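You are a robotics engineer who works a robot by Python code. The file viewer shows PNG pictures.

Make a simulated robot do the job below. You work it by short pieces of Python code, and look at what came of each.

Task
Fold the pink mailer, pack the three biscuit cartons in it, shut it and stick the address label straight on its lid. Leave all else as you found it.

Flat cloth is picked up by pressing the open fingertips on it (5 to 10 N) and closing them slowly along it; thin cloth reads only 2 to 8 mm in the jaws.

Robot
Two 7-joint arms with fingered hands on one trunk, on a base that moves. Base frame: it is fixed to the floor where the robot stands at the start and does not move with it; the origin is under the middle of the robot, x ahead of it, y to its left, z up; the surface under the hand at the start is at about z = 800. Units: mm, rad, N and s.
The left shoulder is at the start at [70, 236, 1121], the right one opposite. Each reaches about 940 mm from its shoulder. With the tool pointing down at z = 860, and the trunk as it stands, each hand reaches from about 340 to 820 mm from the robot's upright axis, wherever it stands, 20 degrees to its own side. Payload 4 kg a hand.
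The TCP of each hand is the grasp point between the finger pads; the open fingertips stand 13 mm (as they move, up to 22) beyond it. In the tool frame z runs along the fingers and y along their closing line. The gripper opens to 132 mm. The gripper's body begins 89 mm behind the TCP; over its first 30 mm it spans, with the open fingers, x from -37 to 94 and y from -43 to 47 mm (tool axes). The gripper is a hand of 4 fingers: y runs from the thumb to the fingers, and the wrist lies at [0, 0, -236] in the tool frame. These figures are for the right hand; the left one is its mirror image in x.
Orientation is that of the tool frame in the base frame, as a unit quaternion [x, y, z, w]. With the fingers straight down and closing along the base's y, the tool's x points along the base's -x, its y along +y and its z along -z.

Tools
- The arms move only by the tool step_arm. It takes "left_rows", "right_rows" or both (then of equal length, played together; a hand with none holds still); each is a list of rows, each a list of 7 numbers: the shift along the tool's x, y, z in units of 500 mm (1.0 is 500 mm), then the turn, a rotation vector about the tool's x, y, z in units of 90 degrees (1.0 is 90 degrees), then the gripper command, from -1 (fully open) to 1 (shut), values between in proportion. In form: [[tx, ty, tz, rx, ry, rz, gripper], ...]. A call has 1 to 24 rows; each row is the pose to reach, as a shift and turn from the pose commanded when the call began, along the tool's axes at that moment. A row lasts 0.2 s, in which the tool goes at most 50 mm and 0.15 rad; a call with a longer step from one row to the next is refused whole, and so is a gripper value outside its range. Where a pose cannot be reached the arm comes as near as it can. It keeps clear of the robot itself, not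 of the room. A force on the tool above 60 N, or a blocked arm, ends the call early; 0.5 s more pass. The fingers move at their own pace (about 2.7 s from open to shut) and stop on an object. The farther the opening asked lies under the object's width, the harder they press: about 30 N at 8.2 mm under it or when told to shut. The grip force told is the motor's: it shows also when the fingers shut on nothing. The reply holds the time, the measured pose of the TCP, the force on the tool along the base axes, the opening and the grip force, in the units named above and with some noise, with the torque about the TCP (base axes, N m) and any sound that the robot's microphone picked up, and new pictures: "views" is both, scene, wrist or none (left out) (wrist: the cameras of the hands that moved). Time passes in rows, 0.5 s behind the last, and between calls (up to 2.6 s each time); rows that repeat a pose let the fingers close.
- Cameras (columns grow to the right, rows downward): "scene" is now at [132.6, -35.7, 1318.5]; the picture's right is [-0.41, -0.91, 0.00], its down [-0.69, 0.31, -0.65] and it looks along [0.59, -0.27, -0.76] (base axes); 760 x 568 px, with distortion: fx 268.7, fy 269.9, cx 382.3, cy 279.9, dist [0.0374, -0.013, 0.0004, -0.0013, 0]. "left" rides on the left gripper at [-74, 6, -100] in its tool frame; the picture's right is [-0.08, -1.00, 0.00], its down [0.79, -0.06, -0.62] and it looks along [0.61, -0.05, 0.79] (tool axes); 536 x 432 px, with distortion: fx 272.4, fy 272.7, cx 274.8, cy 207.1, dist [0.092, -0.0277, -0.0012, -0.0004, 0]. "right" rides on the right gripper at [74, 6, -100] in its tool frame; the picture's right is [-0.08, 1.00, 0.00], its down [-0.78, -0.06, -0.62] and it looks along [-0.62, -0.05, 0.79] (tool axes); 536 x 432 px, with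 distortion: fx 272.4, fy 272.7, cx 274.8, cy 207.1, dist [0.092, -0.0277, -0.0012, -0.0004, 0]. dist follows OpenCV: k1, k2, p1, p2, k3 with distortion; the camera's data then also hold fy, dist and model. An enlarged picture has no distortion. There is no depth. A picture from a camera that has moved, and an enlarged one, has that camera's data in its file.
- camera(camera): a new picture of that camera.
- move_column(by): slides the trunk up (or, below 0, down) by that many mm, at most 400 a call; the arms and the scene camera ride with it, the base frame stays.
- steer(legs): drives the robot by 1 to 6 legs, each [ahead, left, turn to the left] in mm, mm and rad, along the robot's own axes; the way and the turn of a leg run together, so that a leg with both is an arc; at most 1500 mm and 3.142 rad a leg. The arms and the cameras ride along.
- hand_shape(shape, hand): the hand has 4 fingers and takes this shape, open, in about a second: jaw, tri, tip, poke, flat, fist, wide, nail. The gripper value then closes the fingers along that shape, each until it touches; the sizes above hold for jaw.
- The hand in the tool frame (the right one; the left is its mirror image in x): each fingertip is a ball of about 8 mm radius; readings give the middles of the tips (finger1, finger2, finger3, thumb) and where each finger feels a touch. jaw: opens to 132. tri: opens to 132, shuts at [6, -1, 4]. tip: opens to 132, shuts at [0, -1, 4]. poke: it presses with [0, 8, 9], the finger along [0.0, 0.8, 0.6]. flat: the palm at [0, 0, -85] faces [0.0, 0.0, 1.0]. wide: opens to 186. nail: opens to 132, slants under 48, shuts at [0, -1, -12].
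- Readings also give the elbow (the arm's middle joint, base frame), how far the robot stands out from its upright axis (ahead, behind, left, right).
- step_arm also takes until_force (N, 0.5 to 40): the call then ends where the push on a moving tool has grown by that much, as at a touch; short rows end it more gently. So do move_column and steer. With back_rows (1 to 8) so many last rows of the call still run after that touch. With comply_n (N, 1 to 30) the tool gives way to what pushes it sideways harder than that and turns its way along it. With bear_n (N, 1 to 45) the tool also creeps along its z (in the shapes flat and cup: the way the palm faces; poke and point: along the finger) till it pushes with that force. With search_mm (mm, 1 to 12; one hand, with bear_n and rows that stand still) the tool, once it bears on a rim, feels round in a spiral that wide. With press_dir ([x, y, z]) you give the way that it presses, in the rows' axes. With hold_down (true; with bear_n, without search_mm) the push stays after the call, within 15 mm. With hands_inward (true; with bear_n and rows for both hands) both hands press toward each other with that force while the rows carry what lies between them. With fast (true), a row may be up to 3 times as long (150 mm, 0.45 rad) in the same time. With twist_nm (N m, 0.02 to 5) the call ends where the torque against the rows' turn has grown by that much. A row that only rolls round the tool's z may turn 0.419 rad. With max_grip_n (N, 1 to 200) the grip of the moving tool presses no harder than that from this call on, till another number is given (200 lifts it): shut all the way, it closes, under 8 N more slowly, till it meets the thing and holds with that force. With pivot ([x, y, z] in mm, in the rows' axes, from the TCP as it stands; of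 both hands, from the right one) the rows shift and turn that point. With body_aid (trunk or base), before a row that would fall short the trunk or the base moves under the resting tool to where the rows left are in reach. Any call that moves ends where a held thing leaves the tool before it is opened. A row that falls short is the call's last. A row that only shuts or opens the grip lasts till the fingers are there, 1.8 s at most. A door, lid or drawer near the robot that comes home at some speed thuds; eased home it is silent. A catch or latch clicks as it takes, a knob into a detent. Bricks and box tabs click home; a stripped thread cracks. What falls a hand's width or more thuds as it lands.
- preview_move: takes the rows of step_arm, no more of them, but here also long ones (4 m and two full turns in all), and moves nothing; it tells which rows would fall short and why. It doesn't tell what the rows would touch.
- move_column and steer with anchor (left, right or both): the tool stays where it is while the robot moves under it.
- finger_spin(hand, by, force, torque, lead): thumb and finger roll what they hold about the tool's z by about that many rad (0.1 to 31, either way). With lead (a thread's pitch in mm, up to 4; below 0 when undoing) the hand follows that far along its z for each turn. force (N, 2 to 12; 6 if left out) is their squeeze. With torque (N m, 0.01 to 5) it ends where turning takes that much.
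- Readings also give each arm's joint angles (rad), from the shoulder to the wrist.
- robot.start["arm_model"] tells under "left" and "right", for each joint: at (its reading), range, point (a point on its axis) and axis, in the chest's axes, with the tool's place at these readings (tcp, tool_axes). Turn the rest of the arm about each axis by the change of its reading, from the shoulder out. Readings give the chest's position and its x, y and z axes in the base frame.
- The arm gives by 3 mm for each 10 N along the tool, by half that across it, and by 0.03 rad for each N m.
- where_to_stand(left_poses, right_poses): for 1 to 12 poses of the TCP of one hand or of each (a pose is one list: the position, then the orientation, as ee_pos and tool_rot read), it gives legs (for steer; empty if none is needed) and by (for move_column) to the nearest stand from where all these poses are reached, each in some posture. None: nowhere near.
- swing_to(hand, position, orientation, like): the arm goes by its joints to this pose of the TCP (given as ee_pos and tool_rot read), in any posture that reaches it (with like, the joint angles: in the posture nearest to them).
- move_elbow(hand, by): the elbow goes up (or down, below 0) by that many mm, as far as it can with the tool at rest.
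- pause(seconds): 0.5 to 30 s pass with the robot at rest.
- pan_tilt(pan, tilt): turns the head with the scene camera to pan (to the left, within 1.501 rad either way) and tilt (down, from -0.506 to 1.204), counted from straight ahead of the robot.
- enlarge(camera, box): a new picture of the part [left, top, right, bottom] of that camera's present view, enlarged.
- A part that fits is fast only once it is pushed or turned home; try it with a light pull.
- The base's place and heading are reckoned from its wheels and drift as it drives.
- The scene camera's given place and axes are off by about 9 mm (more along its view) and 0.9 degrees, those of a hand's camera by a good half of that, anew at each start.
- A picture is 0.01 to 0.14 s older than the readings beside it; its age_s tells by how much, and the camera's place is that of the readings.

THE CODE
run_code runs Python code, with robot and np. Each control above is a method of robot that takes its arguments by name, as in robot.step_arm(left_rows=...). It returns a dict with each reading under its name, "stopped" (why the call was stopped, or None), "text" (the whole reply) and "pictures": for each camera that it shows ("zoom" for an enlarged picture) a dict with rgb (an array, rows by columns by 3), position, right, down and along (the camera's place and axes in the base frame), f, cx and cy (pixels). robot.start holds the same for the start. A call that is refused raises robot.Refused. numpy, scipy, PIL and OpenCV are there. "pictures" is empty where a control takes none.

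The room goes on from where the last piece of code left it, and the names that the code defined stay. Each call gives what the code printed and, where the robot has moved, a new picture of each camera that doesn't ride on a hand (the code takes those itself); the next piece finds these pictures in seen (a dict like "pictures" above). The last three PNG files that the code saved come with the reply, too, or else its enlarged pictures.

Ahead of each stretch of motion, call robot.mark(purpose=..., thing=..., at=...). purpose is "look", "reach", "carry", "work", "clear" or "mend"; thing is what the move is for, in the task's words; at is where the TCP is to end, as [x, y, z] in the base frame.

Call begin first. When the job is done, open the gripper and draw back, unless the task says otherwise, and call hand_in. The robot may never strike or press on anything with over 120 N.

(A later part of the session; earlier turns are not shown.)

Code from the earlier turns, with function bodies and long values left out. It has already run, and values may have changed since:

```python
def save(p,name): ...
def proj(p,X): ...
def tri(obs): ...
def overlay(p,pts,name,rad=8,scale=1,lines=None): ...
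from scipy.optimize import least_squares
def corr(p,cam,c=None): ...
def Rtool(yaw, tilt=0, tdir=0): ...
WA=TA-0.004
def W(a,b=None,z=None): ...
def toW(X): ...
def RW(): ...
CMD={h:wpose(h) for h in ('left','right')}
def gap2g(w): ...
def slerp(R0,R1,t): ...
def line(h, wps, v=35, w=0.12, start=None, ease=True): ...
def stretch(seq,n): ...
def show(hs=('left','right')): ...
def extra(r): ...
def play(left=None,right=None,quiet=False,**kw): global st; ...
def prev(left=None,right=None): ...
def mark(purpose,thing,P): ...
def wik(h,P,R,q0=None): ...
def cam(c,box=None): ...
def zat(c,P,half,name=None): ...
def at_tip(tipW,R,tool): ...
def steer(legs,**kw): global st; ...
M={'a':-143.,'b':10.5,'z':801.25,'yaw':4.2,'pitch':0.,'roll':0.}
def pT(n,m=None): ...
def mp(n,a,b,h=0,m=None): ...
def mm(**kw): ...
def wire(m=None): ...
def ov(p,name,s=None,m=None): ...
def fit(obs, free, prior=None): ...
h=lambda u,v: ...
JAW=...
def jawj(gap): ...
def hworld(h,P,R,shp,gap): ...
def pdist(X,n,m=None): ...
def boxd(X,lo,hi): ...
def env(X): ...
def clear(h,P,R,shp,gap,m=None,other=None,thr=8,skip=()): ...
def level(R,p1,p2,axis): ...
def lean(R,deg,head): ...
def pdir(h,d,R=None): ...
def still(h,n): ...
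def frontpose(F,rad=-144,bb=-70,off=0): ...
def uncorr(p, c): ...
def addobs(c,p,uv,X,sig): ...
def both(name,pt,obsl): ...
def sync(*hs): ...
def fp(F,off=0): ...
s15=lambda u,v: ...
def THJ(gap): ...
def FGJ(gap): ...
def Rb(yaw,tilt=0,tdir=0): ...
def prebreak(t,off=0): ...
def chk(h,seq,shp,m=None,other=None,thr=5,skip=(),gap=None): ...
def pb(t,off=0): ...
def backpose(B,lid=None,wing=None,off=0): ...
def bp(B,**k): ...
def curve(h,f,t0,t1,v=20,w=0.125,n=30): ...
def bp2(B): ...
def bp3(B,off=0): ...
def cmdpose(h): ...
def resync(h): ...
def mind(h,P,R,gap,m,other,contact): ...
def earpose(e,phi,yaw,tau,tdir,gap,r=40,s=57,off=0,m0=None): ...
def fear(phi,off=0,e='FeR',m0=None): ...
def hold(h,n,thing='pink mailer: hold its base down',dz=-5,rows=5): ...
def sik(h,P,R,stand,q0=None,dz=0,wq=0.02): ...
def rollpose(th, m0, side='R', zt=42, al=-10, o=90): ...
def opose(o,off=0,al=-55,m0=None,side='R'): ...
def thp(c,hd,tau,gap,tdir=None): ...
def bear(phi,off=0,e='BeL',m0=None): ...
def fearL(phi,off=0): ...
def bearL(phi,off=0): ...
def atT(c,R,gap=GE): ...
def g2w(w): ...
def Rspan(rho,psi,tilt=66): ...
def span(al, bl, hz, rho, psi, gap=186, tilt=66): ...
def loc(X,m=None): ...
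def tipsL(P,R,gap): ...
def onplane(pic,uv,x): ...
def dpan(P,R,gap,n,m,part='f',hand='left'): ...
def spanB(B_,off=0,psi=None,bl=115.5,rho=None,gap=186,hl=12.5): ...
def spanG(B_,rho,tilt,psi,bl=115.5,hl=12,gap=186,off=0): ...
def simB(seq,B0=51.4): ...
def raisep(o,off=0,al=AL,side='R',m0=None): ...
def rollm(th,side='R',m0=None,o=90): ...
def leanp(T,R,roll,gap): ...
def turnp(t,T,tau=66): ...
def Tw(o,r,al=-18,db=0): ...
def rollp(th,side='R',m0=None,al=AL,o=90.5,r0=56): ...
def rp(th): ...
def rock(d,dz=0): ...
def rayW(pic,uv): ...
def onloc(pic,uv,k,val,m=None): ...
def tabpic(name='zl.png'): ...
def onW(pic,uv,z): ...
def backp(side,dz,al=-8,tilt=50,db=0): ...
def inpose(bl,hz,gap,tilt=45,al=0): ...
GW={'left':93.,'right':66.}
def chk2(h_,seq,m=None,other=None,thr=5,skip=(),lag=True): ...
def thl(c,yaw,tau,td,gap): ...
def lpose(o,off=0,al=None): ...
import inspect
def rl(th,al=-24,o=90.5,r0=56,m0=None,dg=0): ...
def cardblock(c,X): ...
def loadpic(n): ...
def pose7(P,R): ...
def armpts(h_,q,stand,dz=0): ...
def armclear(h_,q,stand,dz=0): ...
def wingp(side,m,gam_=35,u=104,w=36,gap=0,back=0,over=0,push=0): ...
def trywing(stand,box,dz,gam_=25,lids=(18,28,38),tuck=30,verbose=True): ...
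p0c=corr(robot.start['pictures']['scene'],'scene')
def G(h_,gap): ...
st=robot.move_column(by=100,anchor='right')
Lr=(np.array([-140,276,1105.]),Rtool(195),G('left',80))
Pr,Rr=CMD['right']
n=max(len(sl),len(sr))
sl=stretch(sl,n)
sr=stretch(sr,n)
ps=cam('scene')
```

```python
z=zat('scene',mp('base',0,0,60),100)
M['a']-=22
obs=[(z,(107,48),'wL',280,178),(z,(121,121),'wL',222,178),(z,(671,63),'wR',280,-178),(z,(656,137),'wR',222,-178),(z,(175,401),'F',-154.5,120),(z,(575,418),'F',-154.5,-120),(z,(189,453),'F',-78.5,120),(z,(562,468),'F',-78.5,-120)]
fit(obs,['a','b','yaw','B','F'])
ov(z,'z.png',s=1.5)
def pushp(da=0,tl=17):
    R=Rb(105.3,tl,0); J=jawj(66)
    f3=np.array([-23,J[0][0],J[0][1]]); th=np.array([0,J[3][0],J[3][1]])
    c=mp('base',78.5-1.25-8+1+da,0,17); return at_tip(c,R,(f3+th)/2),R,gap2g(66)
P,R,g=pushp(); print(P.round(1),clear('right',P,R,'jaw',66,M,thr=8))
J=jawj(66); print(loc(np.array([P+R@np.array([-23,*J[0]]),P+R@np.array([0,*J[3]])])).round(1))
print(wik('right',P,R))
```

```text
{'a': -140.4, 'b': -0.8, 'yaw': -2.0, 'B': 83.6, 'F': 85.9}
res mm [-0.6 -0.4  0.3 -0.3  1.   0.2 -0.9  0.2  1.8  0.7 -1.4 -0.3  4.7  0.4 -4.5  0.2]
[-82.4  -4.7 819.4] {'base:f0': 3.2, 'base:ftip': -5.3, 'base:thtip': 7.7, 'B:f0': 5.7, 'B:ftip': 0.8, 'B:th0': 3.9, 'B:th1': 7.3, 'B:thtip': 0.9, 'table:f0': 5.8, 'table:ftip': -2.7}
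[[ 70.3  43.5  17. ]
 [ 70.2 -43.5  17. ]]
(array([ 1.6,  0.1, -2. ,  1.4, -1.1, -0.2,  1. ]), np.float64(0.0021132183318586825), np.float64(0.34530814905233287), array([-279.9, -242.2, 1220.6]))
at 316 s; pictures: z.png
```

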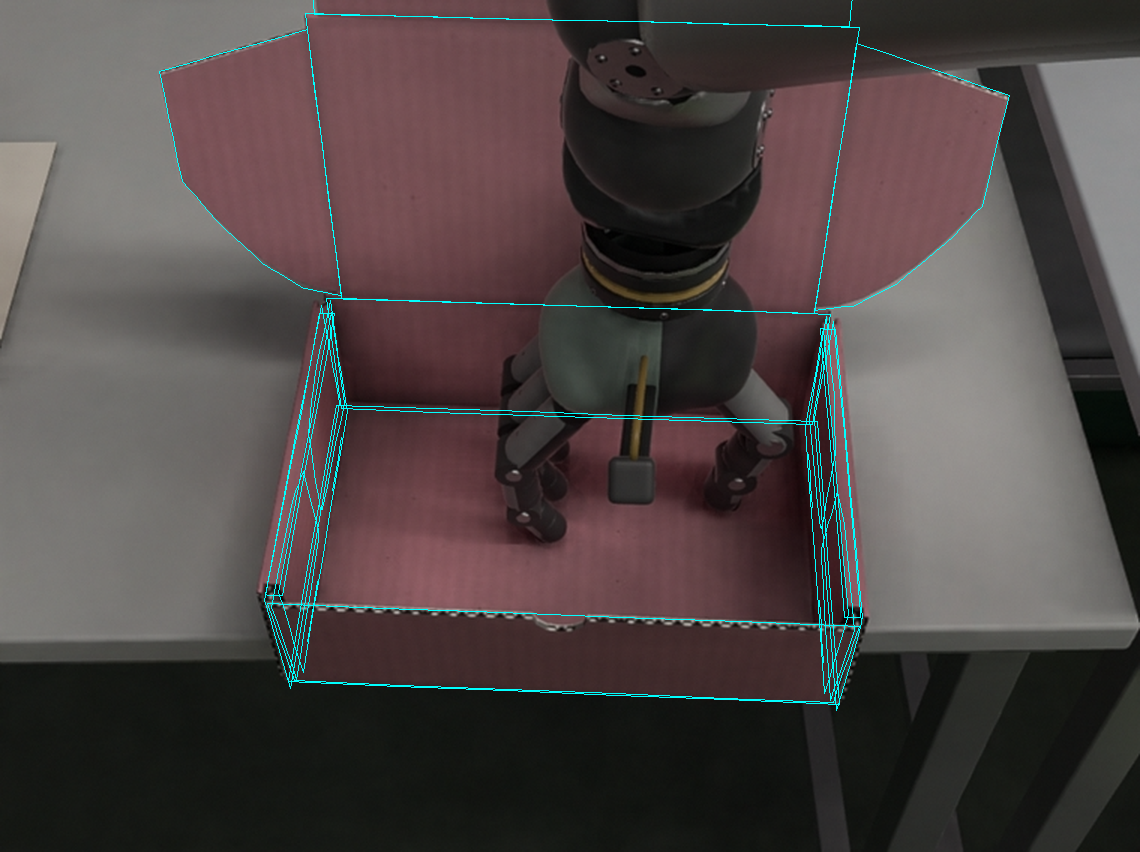

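```python
def pushp(da=0,tl=17):
    R=Rb(105.3,tl,0); J=jawj(66)
    f3=np.array([-23,J[0][0],J[0][1]]); th=np.array([0,J[3][0],J[3][1]])
    c=mp('base',78.5-1.25-8+3+da,0,30); return at_tip(c,R,(f3+th)/2),R,gap2g(66)
Pr,Rr=CMD['right']
s1=line('right',[(Pr+[0,2,14],Rr),pushp(-6),pushp(0),pushp(30)],v=12,w=0.1)
chk2('right',s1[:-3],M,None,thr=3)
mark('carry','pink mailer: push it onto the table by its back wall',s1[-1][0])
r=play(right=s1)
M['a']+=30
z=zat('scene',mp('base',0,0,60),100); ov(z,'z.png',s=1.5)
```

```text
right 0 66 {'lid:block': 0.4}
  right 1 66 {'lid:block': 1.9}
  right 6 66 {'B:f0': 1.7, 'B:ftip': -3.3, 'B:th0': -0.2, 'B:thtip': -3.1}
  >> right joints allow a turn about the tool's z of: [2.269, -4.363]
right P [-51.5  -5.9 831.8] err [-1.1 -0.1 -0.6] rerr 0.3 F [ 0.4  0.1 -1.4] gap 65.6 gf 0.0 q [1.761, 0.0, -2.232, 1.302, -0.911, 0.056, 1.126]
    tips [[-80.6, 29.0, 817.5], [-59.2, 34.1, 824.0], [-37.3, 38.9, 830.6], [-41.3, -47.2, 831.0]]
at 319 s; pictures: scene, z.png
```

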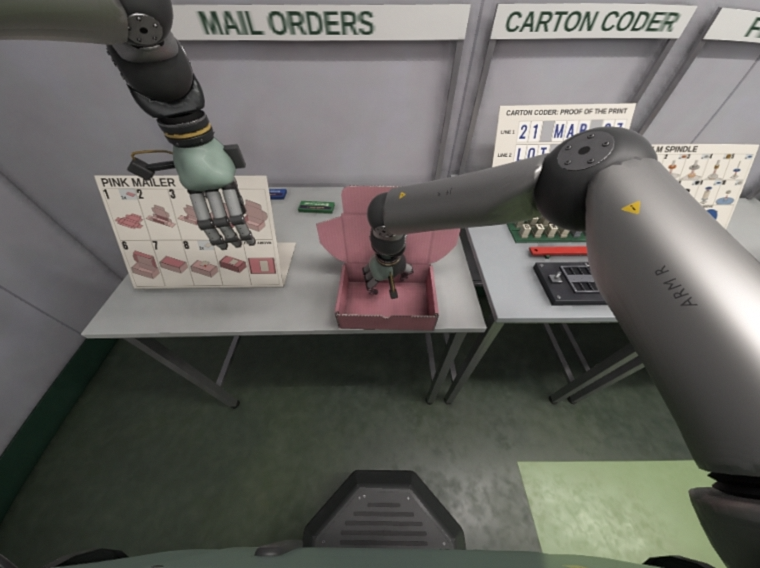

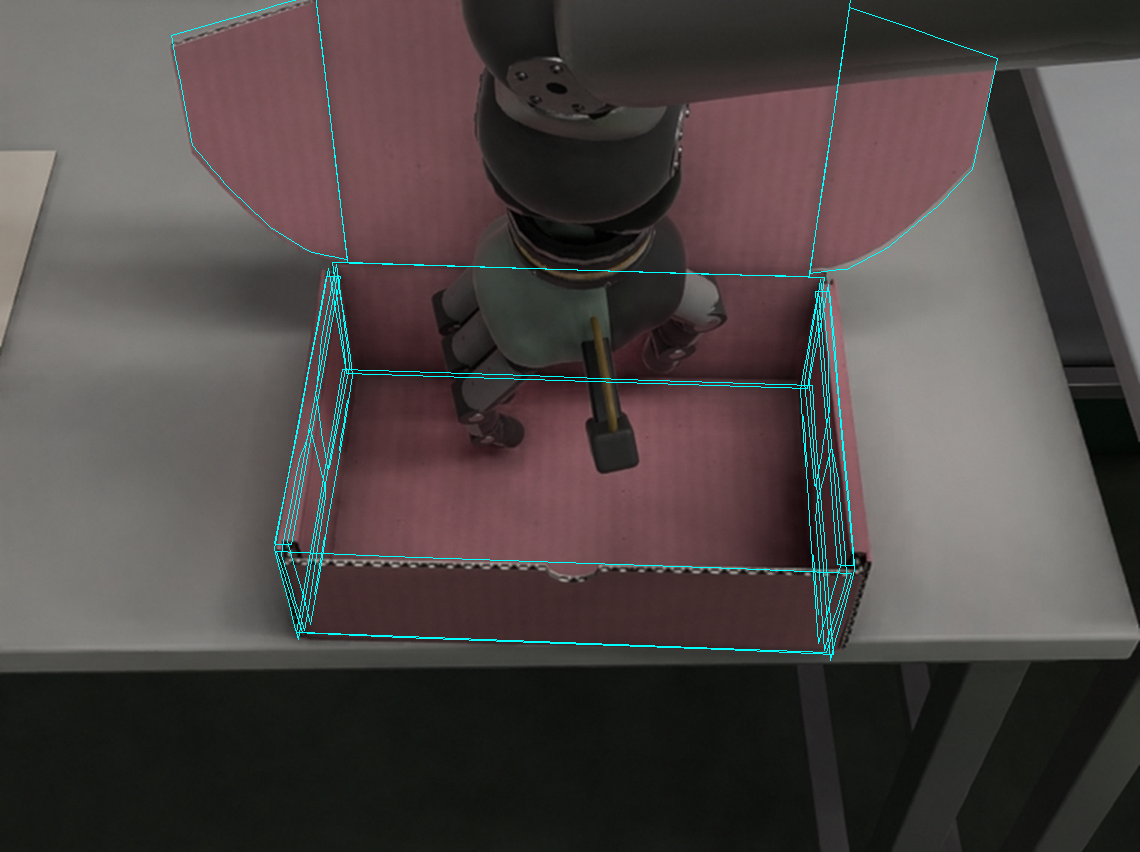

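```python
def rpose():
    x,y,t=st['robot x, y, heading']; p=toW(np.array([x,y,0.])); return p[0],p[1],np.degrees(t-WA)
def leg_to(a,b,hd):
    a0,b0,h0=rpose(); th=np.radians(hd-h0); t=np.radians(h0)+th/2; d=np.array([a-a0,b-b0])
    v=np.array([[np.cos(t),np.sin(t)],[-np.sin(t),np.cos(t)]])@d/np.sinc(th/2/np.pi)
    return [float(v[0]),float(v[1]),float(th)]
print(rpose()); lg=leg_to(-290,145,-15); print(lg)
M['yaw']=-0.5
Pb=CMD['right'][0].copy(); Rb0=CMD['right'][1].copy()
mark('carry','pink mailer: slide it along to the cartons',(337,-22,832))
steer([lg])
print(st['text'])
dR=CMD['right'][1]@Rb0.T; c=CMD['right'][0]+dR@(np.array([M['a'],M['b'],M['z']])-Pb)
M.update(a=c[0],b=c[1],yaw=M['yaw']+np.degrees(np.arctan2(dR[1,0],dR[0,0]))); print(M['a'],M['b'],M['yaw'])
ps=cam('scene'); ov(ps,'s.png'); pl=cam('left'); ov(pl,'l.png')
```

```text
(np.float64(-700.4052005797614), np.float64(-5.067148699381335), np.float64(0.34377467707849424))
[389.07332816012075, 201.79155417381193, -0.2677993877991494]
robot [-288.6  150.6    0. ] -0.274 None
clock: 334.4
left_ee_pos: [786.6, -270.6, 1102.2]
left_tool_rot: [-0.562, 0.827, 0.002, -0.003]
left_contact_force: [1.1, 0.1, -0.4]
left_moment: [0.01, 0.03, -0.02]
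left_finger_gap: 78.6
left_finger_force: 0.1
left_shape: wide
left_fingertips: [[-22.8, 47.2, 4.5], [-0.1, 47.3, 5.5], [21.7, 47.0, 4.8], [0.0, -49.3, 4.0]]
left_joint angles: [2.475, 0.525, -2.445, 1.634, -1.208, 0.73, -0.41]
left_elbow: [633.6, -12.6, 1454.5]
right_ee_pos: [690.7, -549.9, 830.9]
right_tool_rot: [0.199, 0.969, -0.066, 0.132]
right_contact_force: [-1.1, 0.3, 0.6]
right_moment: [0.03, 0.0, 0.03]
right_finger_gap: 65.6
right_finger_force: 0.1
right_shape: jaw
right_fingertips: [[23.0, 41.4, 5.0], [0.0, 41.1, 5.0], [-23.3, 40.5, 5.0], [0.4, -42.4, 3.9]]
right_joint angles: [1.761, 0.0, -2.232, 1.302, -0.911, 0.054, 1.127]
right_elbow: [379.2, -574.9, 1271.2]
trunk travel left (down, up): [-704.0, 236.0]
robot x, y, heading: [173.5, -160.4, -0.639]
stands out: [674.0, 288.0, 478.0, 304.0]
chest position: [178.4, -160.9, 1225.2]
chest axes: [[0.8032, -0.5957, -0.0048], [0.5957, 0.8032, -0.0013], [0.0047, -0.0018, 1.0]]
head pan, tilt: [0.002, 0.878]
278.2089204924319 -7.739373851848658 -16.31135456410002
at 334 s; pictures: scene, s.png, l.png
```

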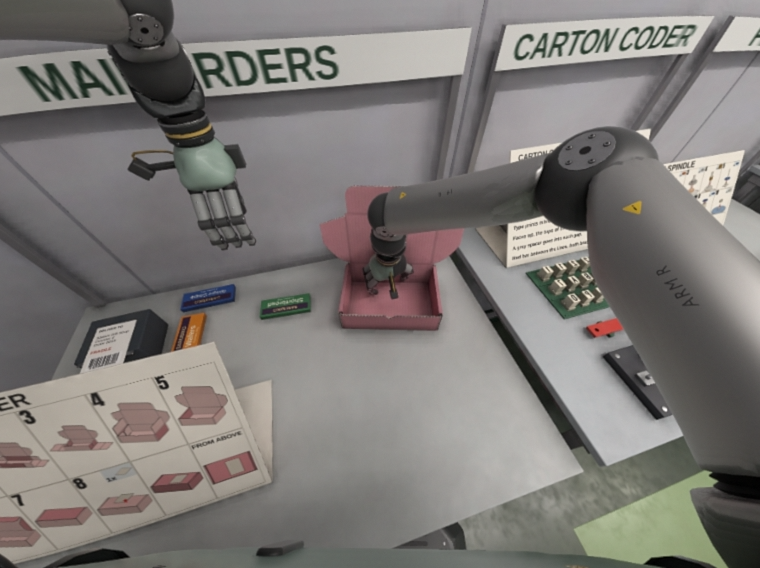

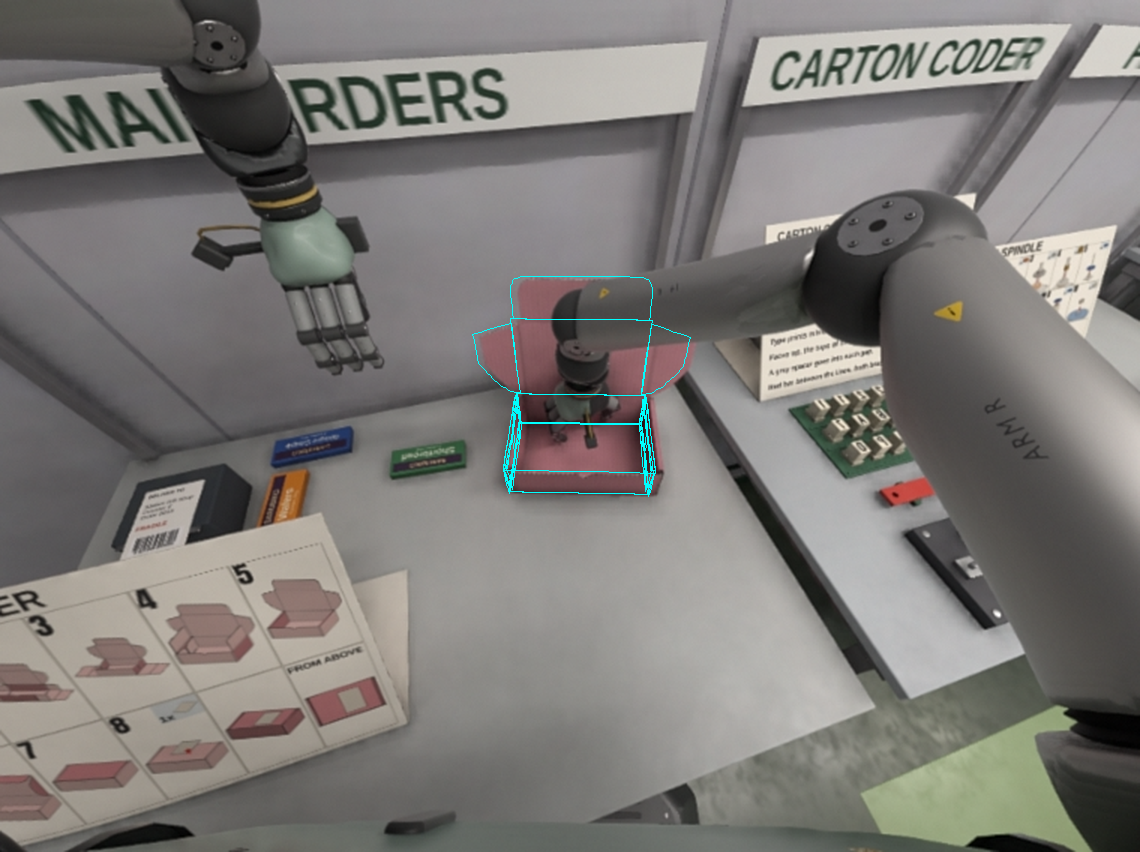

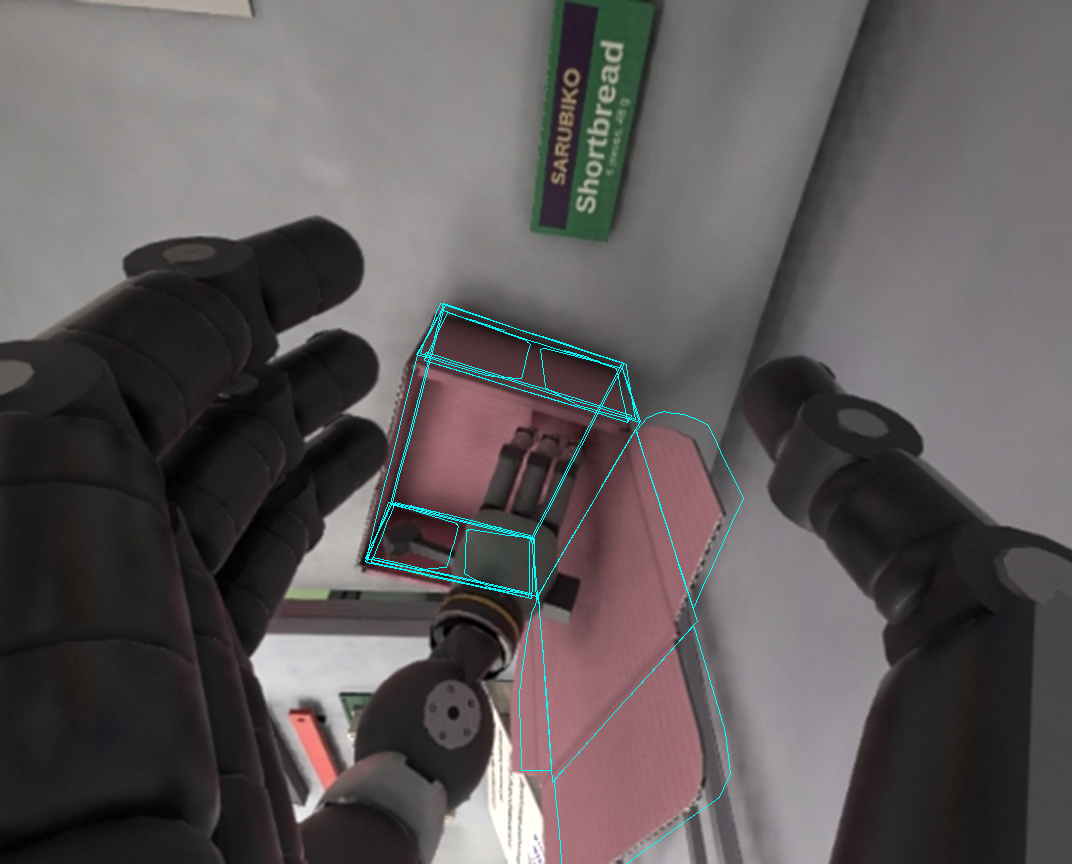

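```python
zA=zat('scene',(330,270,810),48,'a.png')
zB=zat('scene',(380,500,810),62,'b.png')
zC=zat('scene',(290,640,850),62,'c.png')
print(toW(zA['position']))
```

```text
[-136.2  112.6 1422.9]
at 334 s; pictures: a.png, b.png, c.png
```

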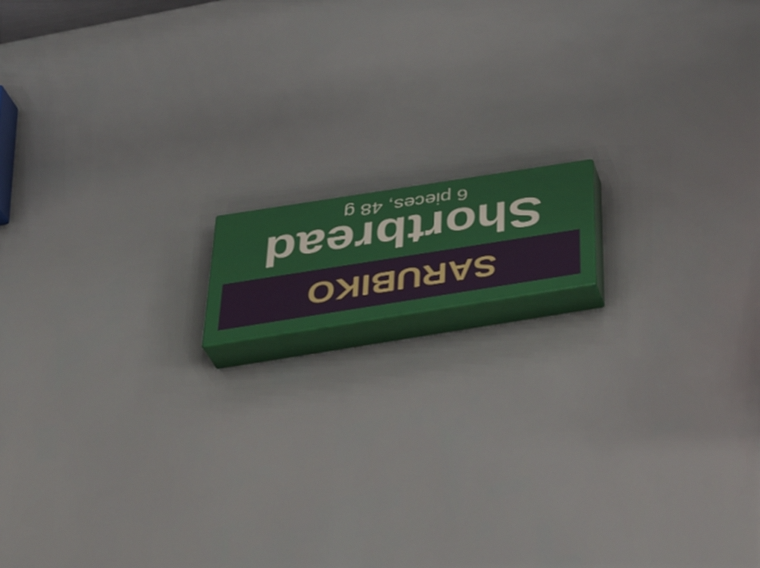

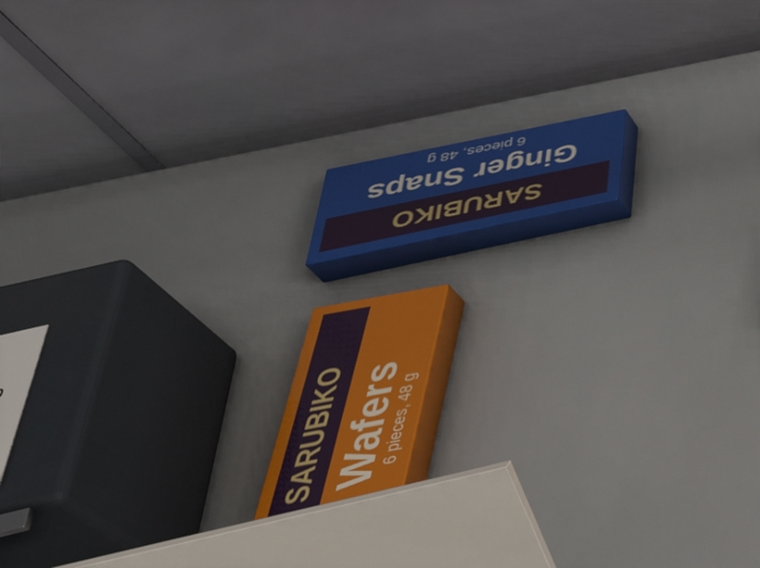

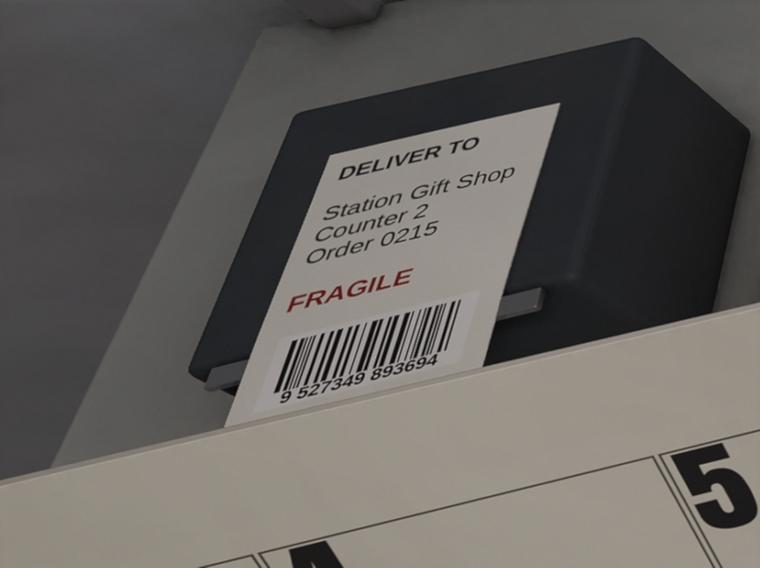

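```python
def cpt(c,i,j,k):
    t=np.radians(c['yaw']); return np.array([c['a']+i*c['L']/2*np.cos(t)-j*c['W']/2*np.sin(t),c['b']+i*c['L']/2*np.sin(t)+j*c['W']/2*np.cos(t),c.get('z',800)+k*c['H']])
def cfit(c,obs,free):
    x0=np.array([c[k] for k in free],float)
    def f(x):
        d=dict(c,**dict(zip(free,x))); r=[]
        for p,uv,ijk in obs:
            X=W(cpt(d,*ijk)); dd=(X-p['position'])@p['along']; r.append((proj(p,X)[0]-uv)*dd/p['f'])
        return np.concatenate(r+[(x-x0)*0.005])
    s=least_squares(f,x0); c.update(dict(zip(free,map(float,s.x)))); print({k:round(v,1) for k,v in c.items()},'res',s.fun[:2*len(obs)].round(1))
# long axis i along +b (yaw 90): j=+1 is the near side
GRN=dict(a=330,b=270,yaw=90,L=130,W=55,H=15)
cfit(GRN,[(zA,(216,215),(1,-1,1)),(zA,(593,159),(-1,-1,1)),(zA,(598,284),(-1,1,1)),(zA,(202,346),(1,1,1)),(zA,(218,368),(1,1,0)),(zA,(604,305),(-1,1,0))],['a','b','yaw','L','W','H'])
BLU=dict(a=425,b=485,yaw=90,L=130,W=55,H=15)
cfit(BLU,[(zB,(326,169),(1,-1,1)),(zB,(626,110),(-1,-1,1)),(zB,(618,202),(-1,1,1)),(zB,(305,265),(1,1,1)),(zB,(324,282),(1,1,0)),(zB,(631,217),(-1,1,0)),(zB,(638,126),(-1,-1,0))],['a','b','yaw','L','W','H'])
ORG=dict(a=300,b=512,yaw=0,L=GRN['L'],W=55,H=15)
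cfit(ORG,[(zB,(313,308),(1,1,1)),(zB,(449,284),(1,-1,1)),(zB,(464,302),(1,-1,0))],['a','b','yaw','W','H'])
print('orange edges',onW(zB,(255,519),800+GRN['H']).round(1),onW(zB,(407,483),800+GRN['H']).round(1),onW(zB,(313,308),800+GRN['H']).round(1),onW(zB,(449,284),800+GRN['H']).round(1))
print('table back edge',onW(zB,(0,202),800).round(),onW(zB,(400,123),800).round(),onW(zB,(759,50),800).round(),onW(zA,(0,44),800).round())
print('left cam green',onW(pl,h(531,231),800+GRN['H']).round(1),onW(pl,h(608,241),800+GRN['H']).round(1),cpt(GRN,-1,1,1).round(1),cpt(GRN,-1,-1,1).round(1))
print('left cam back edge',onW(pl,h(868,3),800).round(),onW(pl,h(757,330),800).round())
print('card top corner ray',[onW(zB,(510,462),z).round() for z in (1040,1056,1070)])
zD=zat('scene',mp('base',0,0,100),95,'a.png'); zE=zat('left',mp('base',0,0,60),130,'b.png')
```

```text
{'a': 339.1, 'b': 260.9, 'yaw': 86.2, 'L': 129.5, 'W': 54.3, 'H': 13.7} res [ 0.3  0.2  0.1 -0.2 -0.4 -0.2  0.2  0.  -0.5 -0.   0.3  0.2]
{'a': 423.6, 'b': 465.2, 'yaw': 90.8, 'L': 129.4, 'W': 54.8, 'H': 13.4} res [ 0.7  0.   0.1 -0.3  0.1 -0.8  0.1  0.2 -0.7  0.2 -0.2  0.2 -0.   0.5]
{'a': 304.6, 'b': 496.9, 'yaw': -2.2, 'L': 129.5, 'W': 54.5, 'H': 13.8} res [-0.  -0.  -0.2  0.2  0.2 -0.2]
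orange edges [271.  524.5 813.7] [272.2 469.4 813.7] [370.4 521.7 813.7] [368.5 467.1 813.7]
table back edge [481. 682. 800.] [484. 511. 800.] [488. 347. 800.] [487. 410. 800.]
left cam green [304.8 198.4 813.7] [359.4 195.1 813.7] [307.8 198.1 813.7] [361.9 194.5 813.7]
left cam back edge [487. 329. 800.] [489. 125. 800.]
card top corner ray [array([ 120.,  313., 1040.]), array([ 109.,  304., 1056.]), array([ 100.,  297., 1070.])]
at 334 s; pictures: a.png, b.png
```

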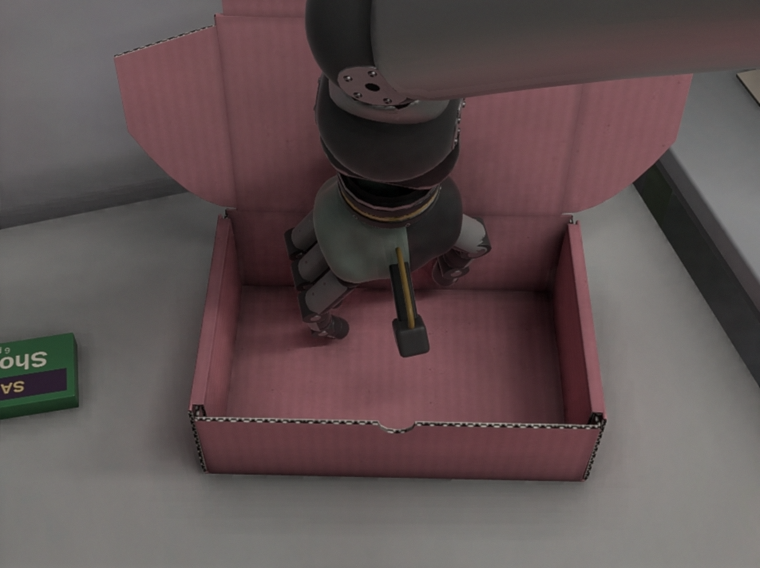

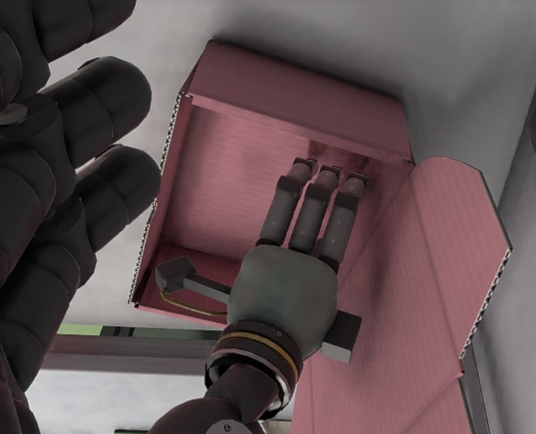

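```python
obs=[(zD,(115,57),'wL',280,178),(zD,(127,131),'wL',222,178),(zD,(677,137),'wR',222,-178),(zD,(193,418),'F',-154.5,121.5),(zD,(604,427),'F',-154.5,-121.5),(zD,(207,471),'F',-78.5,121.5),(zD,(586,478),'F',-78.5,-121.5),(zD,(216,15),'lid',309.5,112.5),
     (zE,(511,251),'wL',280,178),(zE,(482,172),'wL',222,178),(zE,(462,373),'lid',309.5,112.5),(zE,(180,93),'F',-154.5,121.5),(zE,(130,304),'F',-154.5,-121.5)]
fit(obs,['a','b','yaw','B','F','lid'])
ov(zD,'a.png',s=1.5); ov(zE,'b.png')
DSP=dict(a=300,b=620,yaw=0,L=120,W=110,H=80)
cfit(DSP,[(zC,(293,113),(1,1,1)),(zC,(640,35),(1,-1,1)),(zC,(751,131),(1,-1,0)),(zC,(575,280),(-1,-1,1)),(zC,(187,371),(-1,1,1)),(zB,(127,258),(1,-1,1)),(zB,(237,355),(1,-1,0))],['a','b','yaw','L','W','H'])
for nm,uv in [('far-left',(330,155)),('far-right',(560,103)),('left edge',(224,427)),('right edge',(482,367)),('bar right',(542,288)),('bar left',(212,368))]: print(nm,onW(zC,uv,800+DSP['H']).round(1))
print(JAW.keys(),jawj(130),jawj(146))
```

```text
{'a': 274.3, 'b': -19.1, 'yaw': -16.4, 'B': 82.0, 'F': 83.2, 'lid': 3.9}
res mm [-0.2 -0.7  2.  -0.3  0.5  1.3  0.8  1.2  0.5  0.4  2.6 -0.1 -1.1  0.1 -0.2  0.1  0.3 -2.2  0.1 -1.5  0.3 -1.6  1.1 -0.7  0.5  0.3]
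{'a': 309.2, 'b': 614.0, 'yaw': 2.6, 'L': 107.2, 'W': 117.3, 'H': 72.8} res [ 0.5  0.1 -0.1  0.3  0.   0.4 -0.5 -1.  -0.3  0.7  0.1  0.1  0.2 -0.7]
far-left [336.2 655.1 872.8]
far-right [339.2 578.9 872.8]
left edge [228.4 649.9 872.8]
right edge [229.6 573.6 872.8]
bar right [256.6 562.6 872.8]
bar left [252.9 662.5 872.8]
dict_keys([0, 50, 132, 186]) [[ 73.    5. ]
 [ 69.9 -17.9]
 [ 56.9 -49. ]
 [-75.    4. ]
 [-75.2 -15.5]
 [-63.4 -46. ]] [[ 81.1   0.6]
 [ 74.8 -21.5]
 [ 58.9 -50.8]
 [-82.6  -0.8]
 [-80.4 -20. ]
 [-65.6 -48.6]]
at 334 s; pictures: a.png, b.png
```

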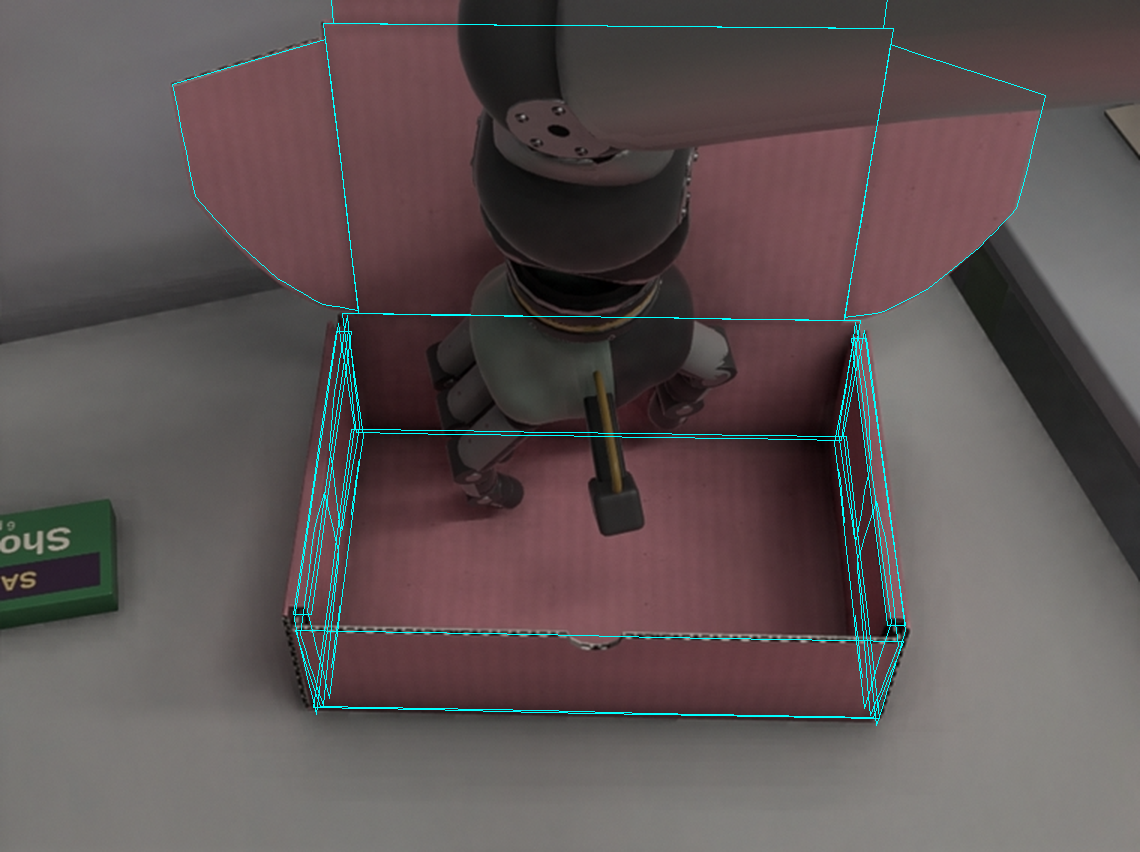

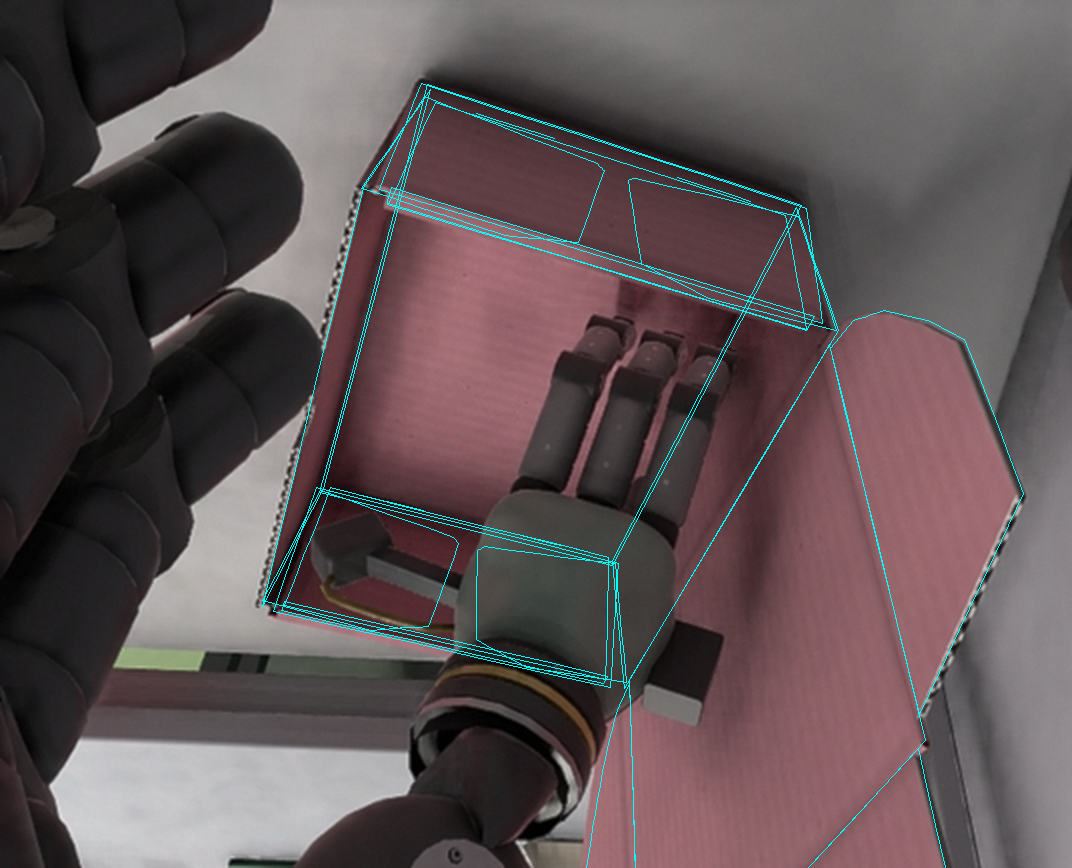

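```python
M.update(B=83.5,lid=1.5)
env0=env
LOOSE={'green':GRN,'blue':BLU,'orange':ORG,'disp':DSP}
def cdist(X,c):
    t=np.radians(c['yaw']); d=X-[c['a'],c['b'],c.get('z',800)]
    Y=np.c_[d[:,0]*np.cos(t)+d[:,1]*np.sin(t),-d[:,0]*np.sin(t)+d[:,1]*np.cos(t),d[:,2]]
    return boxd(Y,(-c['L']/2,-c['W']/2,0),(c['L']/2,c['W']/2,c['H']))
def env(X):
    d=env0(X); d['wall']=488-0.012*(X[:,1]-300)-X[:,0]
    d['cardfoot']=boxd(X,(-52,303,799),(142,735,803))
    c0=np.array([327,0,825.]); u=np.array([117,0,286.]); Lc=np.linalg.norm(u); u/=Lc; n=np.array([u[2],0,-u[0]])
    d['coder']=boxd(np.c_[(X-c0)@u,X[:,1],(X-c0)@n],(0,-820,-1),(Lc,-355,2))
    for k,c in LOOSE.items(): d[k]=cdist(X,c)
    return d
def tuckp(m,gam_=15,v=38,b=-86,gap=0,back=0,over=0):
    R_,t_=pT('tuck',m); c=mp('tuck',309.5+v,b,0,m)
    if over: R_=pT('tuck',dict(m,tuck=m['tuck']+over))[0]
    g=np.radians(gam_); z=np.cos(g)*R_[:,1]-np.sin(g)*R_[:,0]; y=-R_[:,2]
    return c-(4.5+back)*z,np.c_[np.cross(y,z),y,z],gap2g(gap)
q=np.array(st['right_joint angles'])
for tk,bk in ((0,100),(0,0),(35,0),(70,0),(90,0),(35,70)):
    m=mm(tuck=tk); P,R,g=tuckp(m,back=bk); q,e,mg,el=wik('right',P,R,q)
    print(tk,bk,P.round(),q.round(2),'e %.1f mg %.2f'%(e,mg),el.round(),clear('right',P,R,'jaw',3 if not bk else 40,m,thr=12))
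for nm,c,yw,tl in (('green',GRN,GRN['yaw']+180,0),('blue',BLU,BLU['yaw']+180,5),('orange',ORG,ORG['yaw']+180,0)):
    P=np.array([c['a']-(3 if tl else 0),c['b'],814.5]); R=Rtool(yw,tl,0); q,e,mg,el=wik('left',P,R)
    print(nm,q.round(2),'mg %.2f'%mg,el.round(),armclear('left',q,rpose(),100),clear('left',P,R,'jaw',146,M,thr=25))
P=mp('base',-4,0,15.5); R=Rb(-90); print('box',wik('left',P,R),clear('left',P,R,'jaw',142,M,thr=25))
```

```text
0 100 [ 324. -227. 1098.] [ 1.6  0.7 -1.8  0.8 -0.9  1.4  2.3] e 0.0 mg 0.57 [ -48. -350. 1238.] {}
0 0 [ 349. -133. 1071.] [ 1.5  0.6 -1.4  0.9 -1.   1.1  2.3] e 0.0 mg 0.50 [ -36. -337. 1197.] {'lid:ftip': 9.1, 'tuck:f0': 9.1, 'tuck:ftip': 0.2, 'tuck:th0': 9.1, 'tuck:thtip': 2.2}
35 0 [ 327. -127. 1066.] [ 1.2  0.8 -1.1  1.3 -0.8  0.8  1.9] e 0.0 mg 0.68 [-105. -381. 1145.] {'lid:ftip': 9.1, 'tuck:f0': 9.1, 'tuck:ftip': 0.2, 'tuck:th0': 9.1, 'tuck:thtip': 2.3}
70 0 [ 312. -123. 1049.] [ 0.9  0.9 -0.9  1.5 -0.6  0.7  1.4] e 0.0 mg 0.88 [-149. -389. 1100.] {'lid:ftip': 9.1, 'tuck:f0': 9.1, 'tuck:ftip': 0.2, 'tuck:th0': 9.1, 'tuck:thtip': 2.2}
90 0 [ 308. -122. 1036.] [ 0.8  0.9 -0.9  1.5 -0.5  0.7  1. ] e 0.0 mg 0.97 [-160. -383. 1077.] {'lid:ftip': 9.1, 'tuck:f0': 9.1, 'tuck:ftip': 0.2, 'tuck:th0': 9.1, 'tuck:thtip': 2.3}
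35 70 [ 299. -189. 1082.] [ 1.3  0.9 -1.2  1.3 -0.8  0.9  1.9] e 0.0 mg 0.67 [-134. -402. 1168.] {}
green [ 1.7  0.7 -2.1  1.5 -1.1  0.1  1. ] mg 0.31 [ 177.  466. 1239.] [115. 121. 112.] {'table:f0': 17.0, 'table:ftip': 5.9, 'table:th0': 16.9, 'table:thtip': 7.3, 'green:f0': 9.3, 'green:f1': 20.2, 'green:ftip': 7.9, 'green:th0': 12.2, 'green:th1': 20.4, 'green:thtip': 10.0}
blue [ 1.6  0.9 -1.9  1.1 -1.2  0.1  0.5] mg 0.30 [ 137.  550. 1213.] [ 94.  99. 112.] {'table:f0': 15.0, 'table:ftip': 4.0, 'table:th0': 16.8, 'table:thtip': 7.2, 'wall:block': 10.3, 'blue:f0': 8.4, 'blue:f1': 18.6, 'blue:ftip': 7.4, 'blue:th0': 12.4, 'blue:th1': 20.6, 'blue:thtip': 10.1}
orange [ 1.6  1.2 -1.9  1.6 -1.2  0.  -1. ] mg 0.22 [  71.  626. 1219.] [103.  61. 112.] {'table:f0': 17.0, 'table:ftip': 5.9, 'table:th0': 16.9, 'table:thtip': 7.3, 'blue:th0': 7.1, 'blue:th1': 21.8, 'blue:thtip': 0.8, 'orange:f0': 9.3, 'orange:f1': 20.1, 'orange:ftip': 7.8, 'orange:th0': 12.1, 'orange:th1': 20.3, 'orange:thtip': 9.9, 'disp:f1': 23.0, 'disp:f2': 21.5}
box (array([ 1.6, -0. , -2.1,  1.1, -1.1,  0.3,  1.2]), np.float64(0.0048974709119563205), np.float64(0.32246023094048293), array([ 166.6,  228.8, 1233. ])) {'base:f0': 15.1, 'base:ftip': 3.9, 'base:th0': 15.9, 'base:thtip': 6.2, 'F:cam': 23.1, 'iL:th0': 24.7, 'table:f0': 18.4, 'table:ftip': 7.2, 'table:th0': 18.2, 'table:thtip': 8.5}
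at 334 s; pictures: none, as the robot has not moved
```

```python
Pw,Rw,_=tuckp(mm(tuck=0),back=115); Pw=Pw+pT('base')[0]@np.array([-40,0,-5])
Pr,Rr=CMD['right']
w1=(mp('base',25,-5,105),Rr,gap2g(55))
w2=(mp('base',0,-110,200),slerp(Rr,Rw,0.55),gap2g(45))
sr=line('right',[(mp('base',40,0,45),Rr),w1,w2,(Pw,Rw,gap2g(36))],v=32,w=0.13)
Rg=Rtool(GRN['yaw']+180); Pg=np.array([GRN['a']-1.5,GRN['b']+0.3,814.5])
sl=line('left',[(Pg+[0,0,50],Rg,G('left',148))],v=32,w=0.13)
n=max(len(sl),len(sr)); sl=stretch(sl,n); sr=stretch(sr,n); print(n)
chk2('right',sr,M,lambda i:('left',sl[i][0],sl[i][1],'jaw',148),thr=8); chk2('left',sl,M,None,thr=10)
prev(left=sl,right=sr)
```

```text
25
every row is in reach
left fingertips at the last pose, as now bent (base frame): [[756.0, -313.0, 859.0], [777.0, -323.0, 859.0], [797.0, -333.0, 859.0], [817.0, -236.0, 860.0]]
right fingertips at the last pose, as now bent (base frame): [[609.0, -737.0, 1113.0], [604.0, -741.0, 1091.0], [599.0, -744.0, 1069.0], [537.0, -691.0, 1098.0]]
at 334 s; pictures: scene
```

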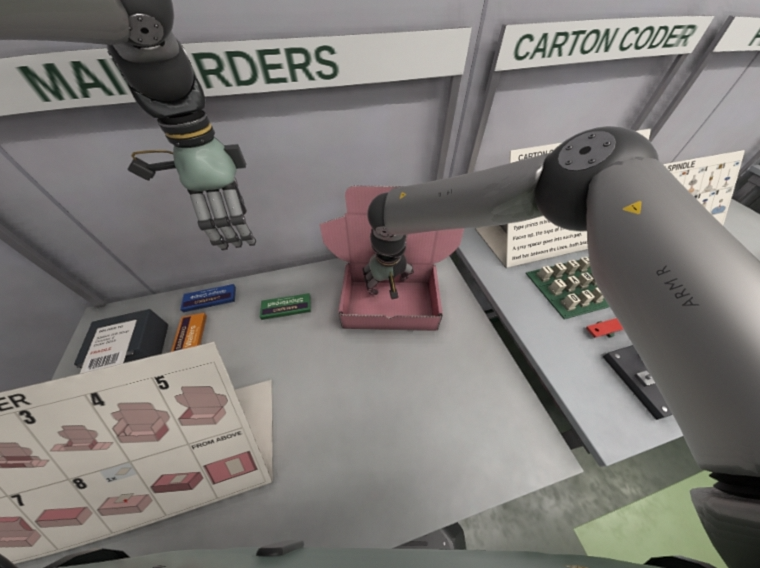

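```python
sl=stretch(sl,24); sr=stretch(sr,24)
mark('reach','green biscuit carton',Pg)
r=play(left=sl,right=sr)
def cwire(c):
    E=[]
    for k in (0,1):
        pts=[cpt(c,i,j,k) for i,j in ((1,1),(1,-1),(-1,-1),(-1,1),(1,1))]; E.append(np.array(pts))
    return E
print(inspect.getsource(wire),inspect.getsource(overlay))
pl=cam('left'); save(pl,'l.png')
```

```text
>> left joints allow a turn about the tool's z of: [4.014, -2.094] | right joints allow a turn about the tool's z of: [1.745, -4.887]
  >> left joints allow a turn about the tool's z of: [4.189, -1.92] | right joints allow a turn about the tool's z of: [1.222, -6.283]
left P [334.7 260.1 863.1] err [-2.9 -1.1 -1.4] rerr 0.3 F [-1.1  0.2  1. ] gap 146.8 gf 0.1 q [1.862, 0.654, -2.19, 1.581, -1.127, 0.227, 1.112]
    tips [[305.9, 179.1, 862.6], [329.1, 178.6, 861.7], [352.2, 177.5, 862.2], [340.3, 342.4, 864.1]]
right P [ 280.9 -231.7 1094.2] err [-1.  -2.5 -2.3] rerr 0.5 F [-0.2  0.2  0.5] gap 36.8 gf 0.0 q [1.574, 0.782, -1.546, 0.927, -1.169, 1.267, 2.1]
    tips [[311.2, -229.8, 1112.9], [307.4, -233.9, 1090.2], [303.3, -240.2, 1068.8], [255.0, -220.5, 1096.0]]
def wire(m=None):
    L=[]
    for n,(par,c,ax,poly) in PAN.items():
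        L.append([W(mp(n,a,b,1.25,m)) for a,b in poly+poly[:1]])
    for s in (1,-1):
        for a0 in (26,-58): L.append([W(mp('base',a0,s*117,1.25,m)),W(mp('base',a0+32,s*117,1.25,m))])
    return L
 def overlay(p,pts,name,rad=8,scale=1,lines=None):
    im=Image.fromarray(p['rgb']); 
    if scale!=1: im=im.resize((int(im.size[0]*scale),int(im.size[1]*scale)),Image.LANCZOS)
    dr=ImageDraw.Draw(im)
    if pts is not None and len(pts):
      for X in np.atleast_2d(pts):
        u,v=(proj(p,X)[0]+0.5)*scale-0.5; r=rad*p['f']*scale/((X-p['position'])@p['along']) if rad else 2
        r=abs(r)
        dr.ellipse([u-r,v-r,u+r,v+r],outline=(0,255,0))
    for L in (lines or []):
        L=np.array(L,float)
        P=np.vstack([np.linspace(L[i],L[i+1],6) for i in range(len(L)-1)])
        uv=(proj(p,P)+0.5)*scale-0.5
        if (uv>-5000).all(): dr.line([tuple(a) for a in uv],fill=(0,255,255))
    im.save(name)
at 342 s; pictures: scene, l.png
```

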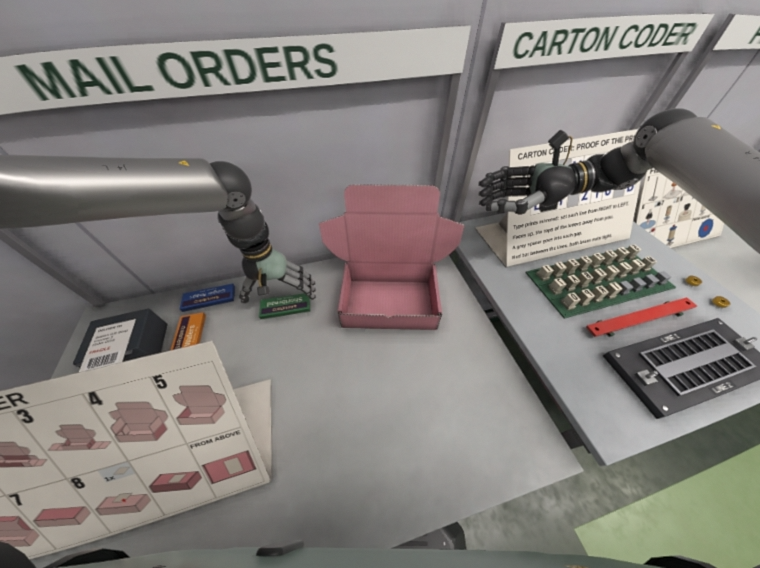

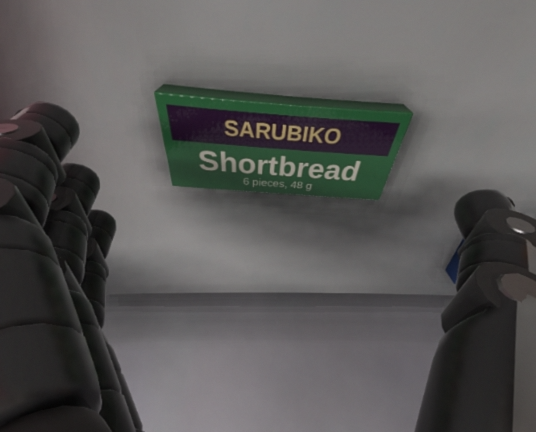

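```python
G2=dict(GRN); cfit(G2,[(pl,(154.5,93),(-1,1,1)),(pl,(413,113),(1,1,1)),(pl,(381,199),(1,-1,1)),(pl,(172,185),(-1,-1,1)),(pl,(163,84),(-1,1,0)),(pl,(404,103),(1,1,0))],['a','b','yaw','z'] if G2.setdefault('z',800.) else [])
G3=dict(GRN); cfit(G3,[(pl,(154.5,93),(-1,1,1)),(pl,(413,113),(1,1,1)),(pl,(381,199),(1,-1,1)),(pl,(172,185),(-1,-1,1)),(pl,(163,84),(-1,1,0)),(pl,(404,103),(1,1,0))],['a','b','yaw','L','W','H'])
print('table back edge',onW(pl,(270,294),800).round(1))
zD=zat('scene',mp('base',30,0,110),115,'a.png'); ov(zD,'b.png',s=1.5)
```

```text
{'a': 338.4, 'b': 260.3, 'yaw': 86.4, 'L': 129.5, 'W': 54.3, 'H': 13.7, 'z': 802.8} res [-0.3 -0.5  0.4 -0.6 -0.9  0.2  0.5  0.3  0.1  0.3  0.1  0.2]
{'a': 339.1, 'b': 260.3, 'yaw': 86.4, 'L': 131.3, 'W': 54.0, 'H': 15.1} res [-0.5 -0.2  0.6 -0.2 -0.4 -0.1  0.2 -0.1  0.3  0.4 -0.2  0.2]
table back edge [494.8 253.1 800. ]
at 342 s; pictures: a.png, b.png
```

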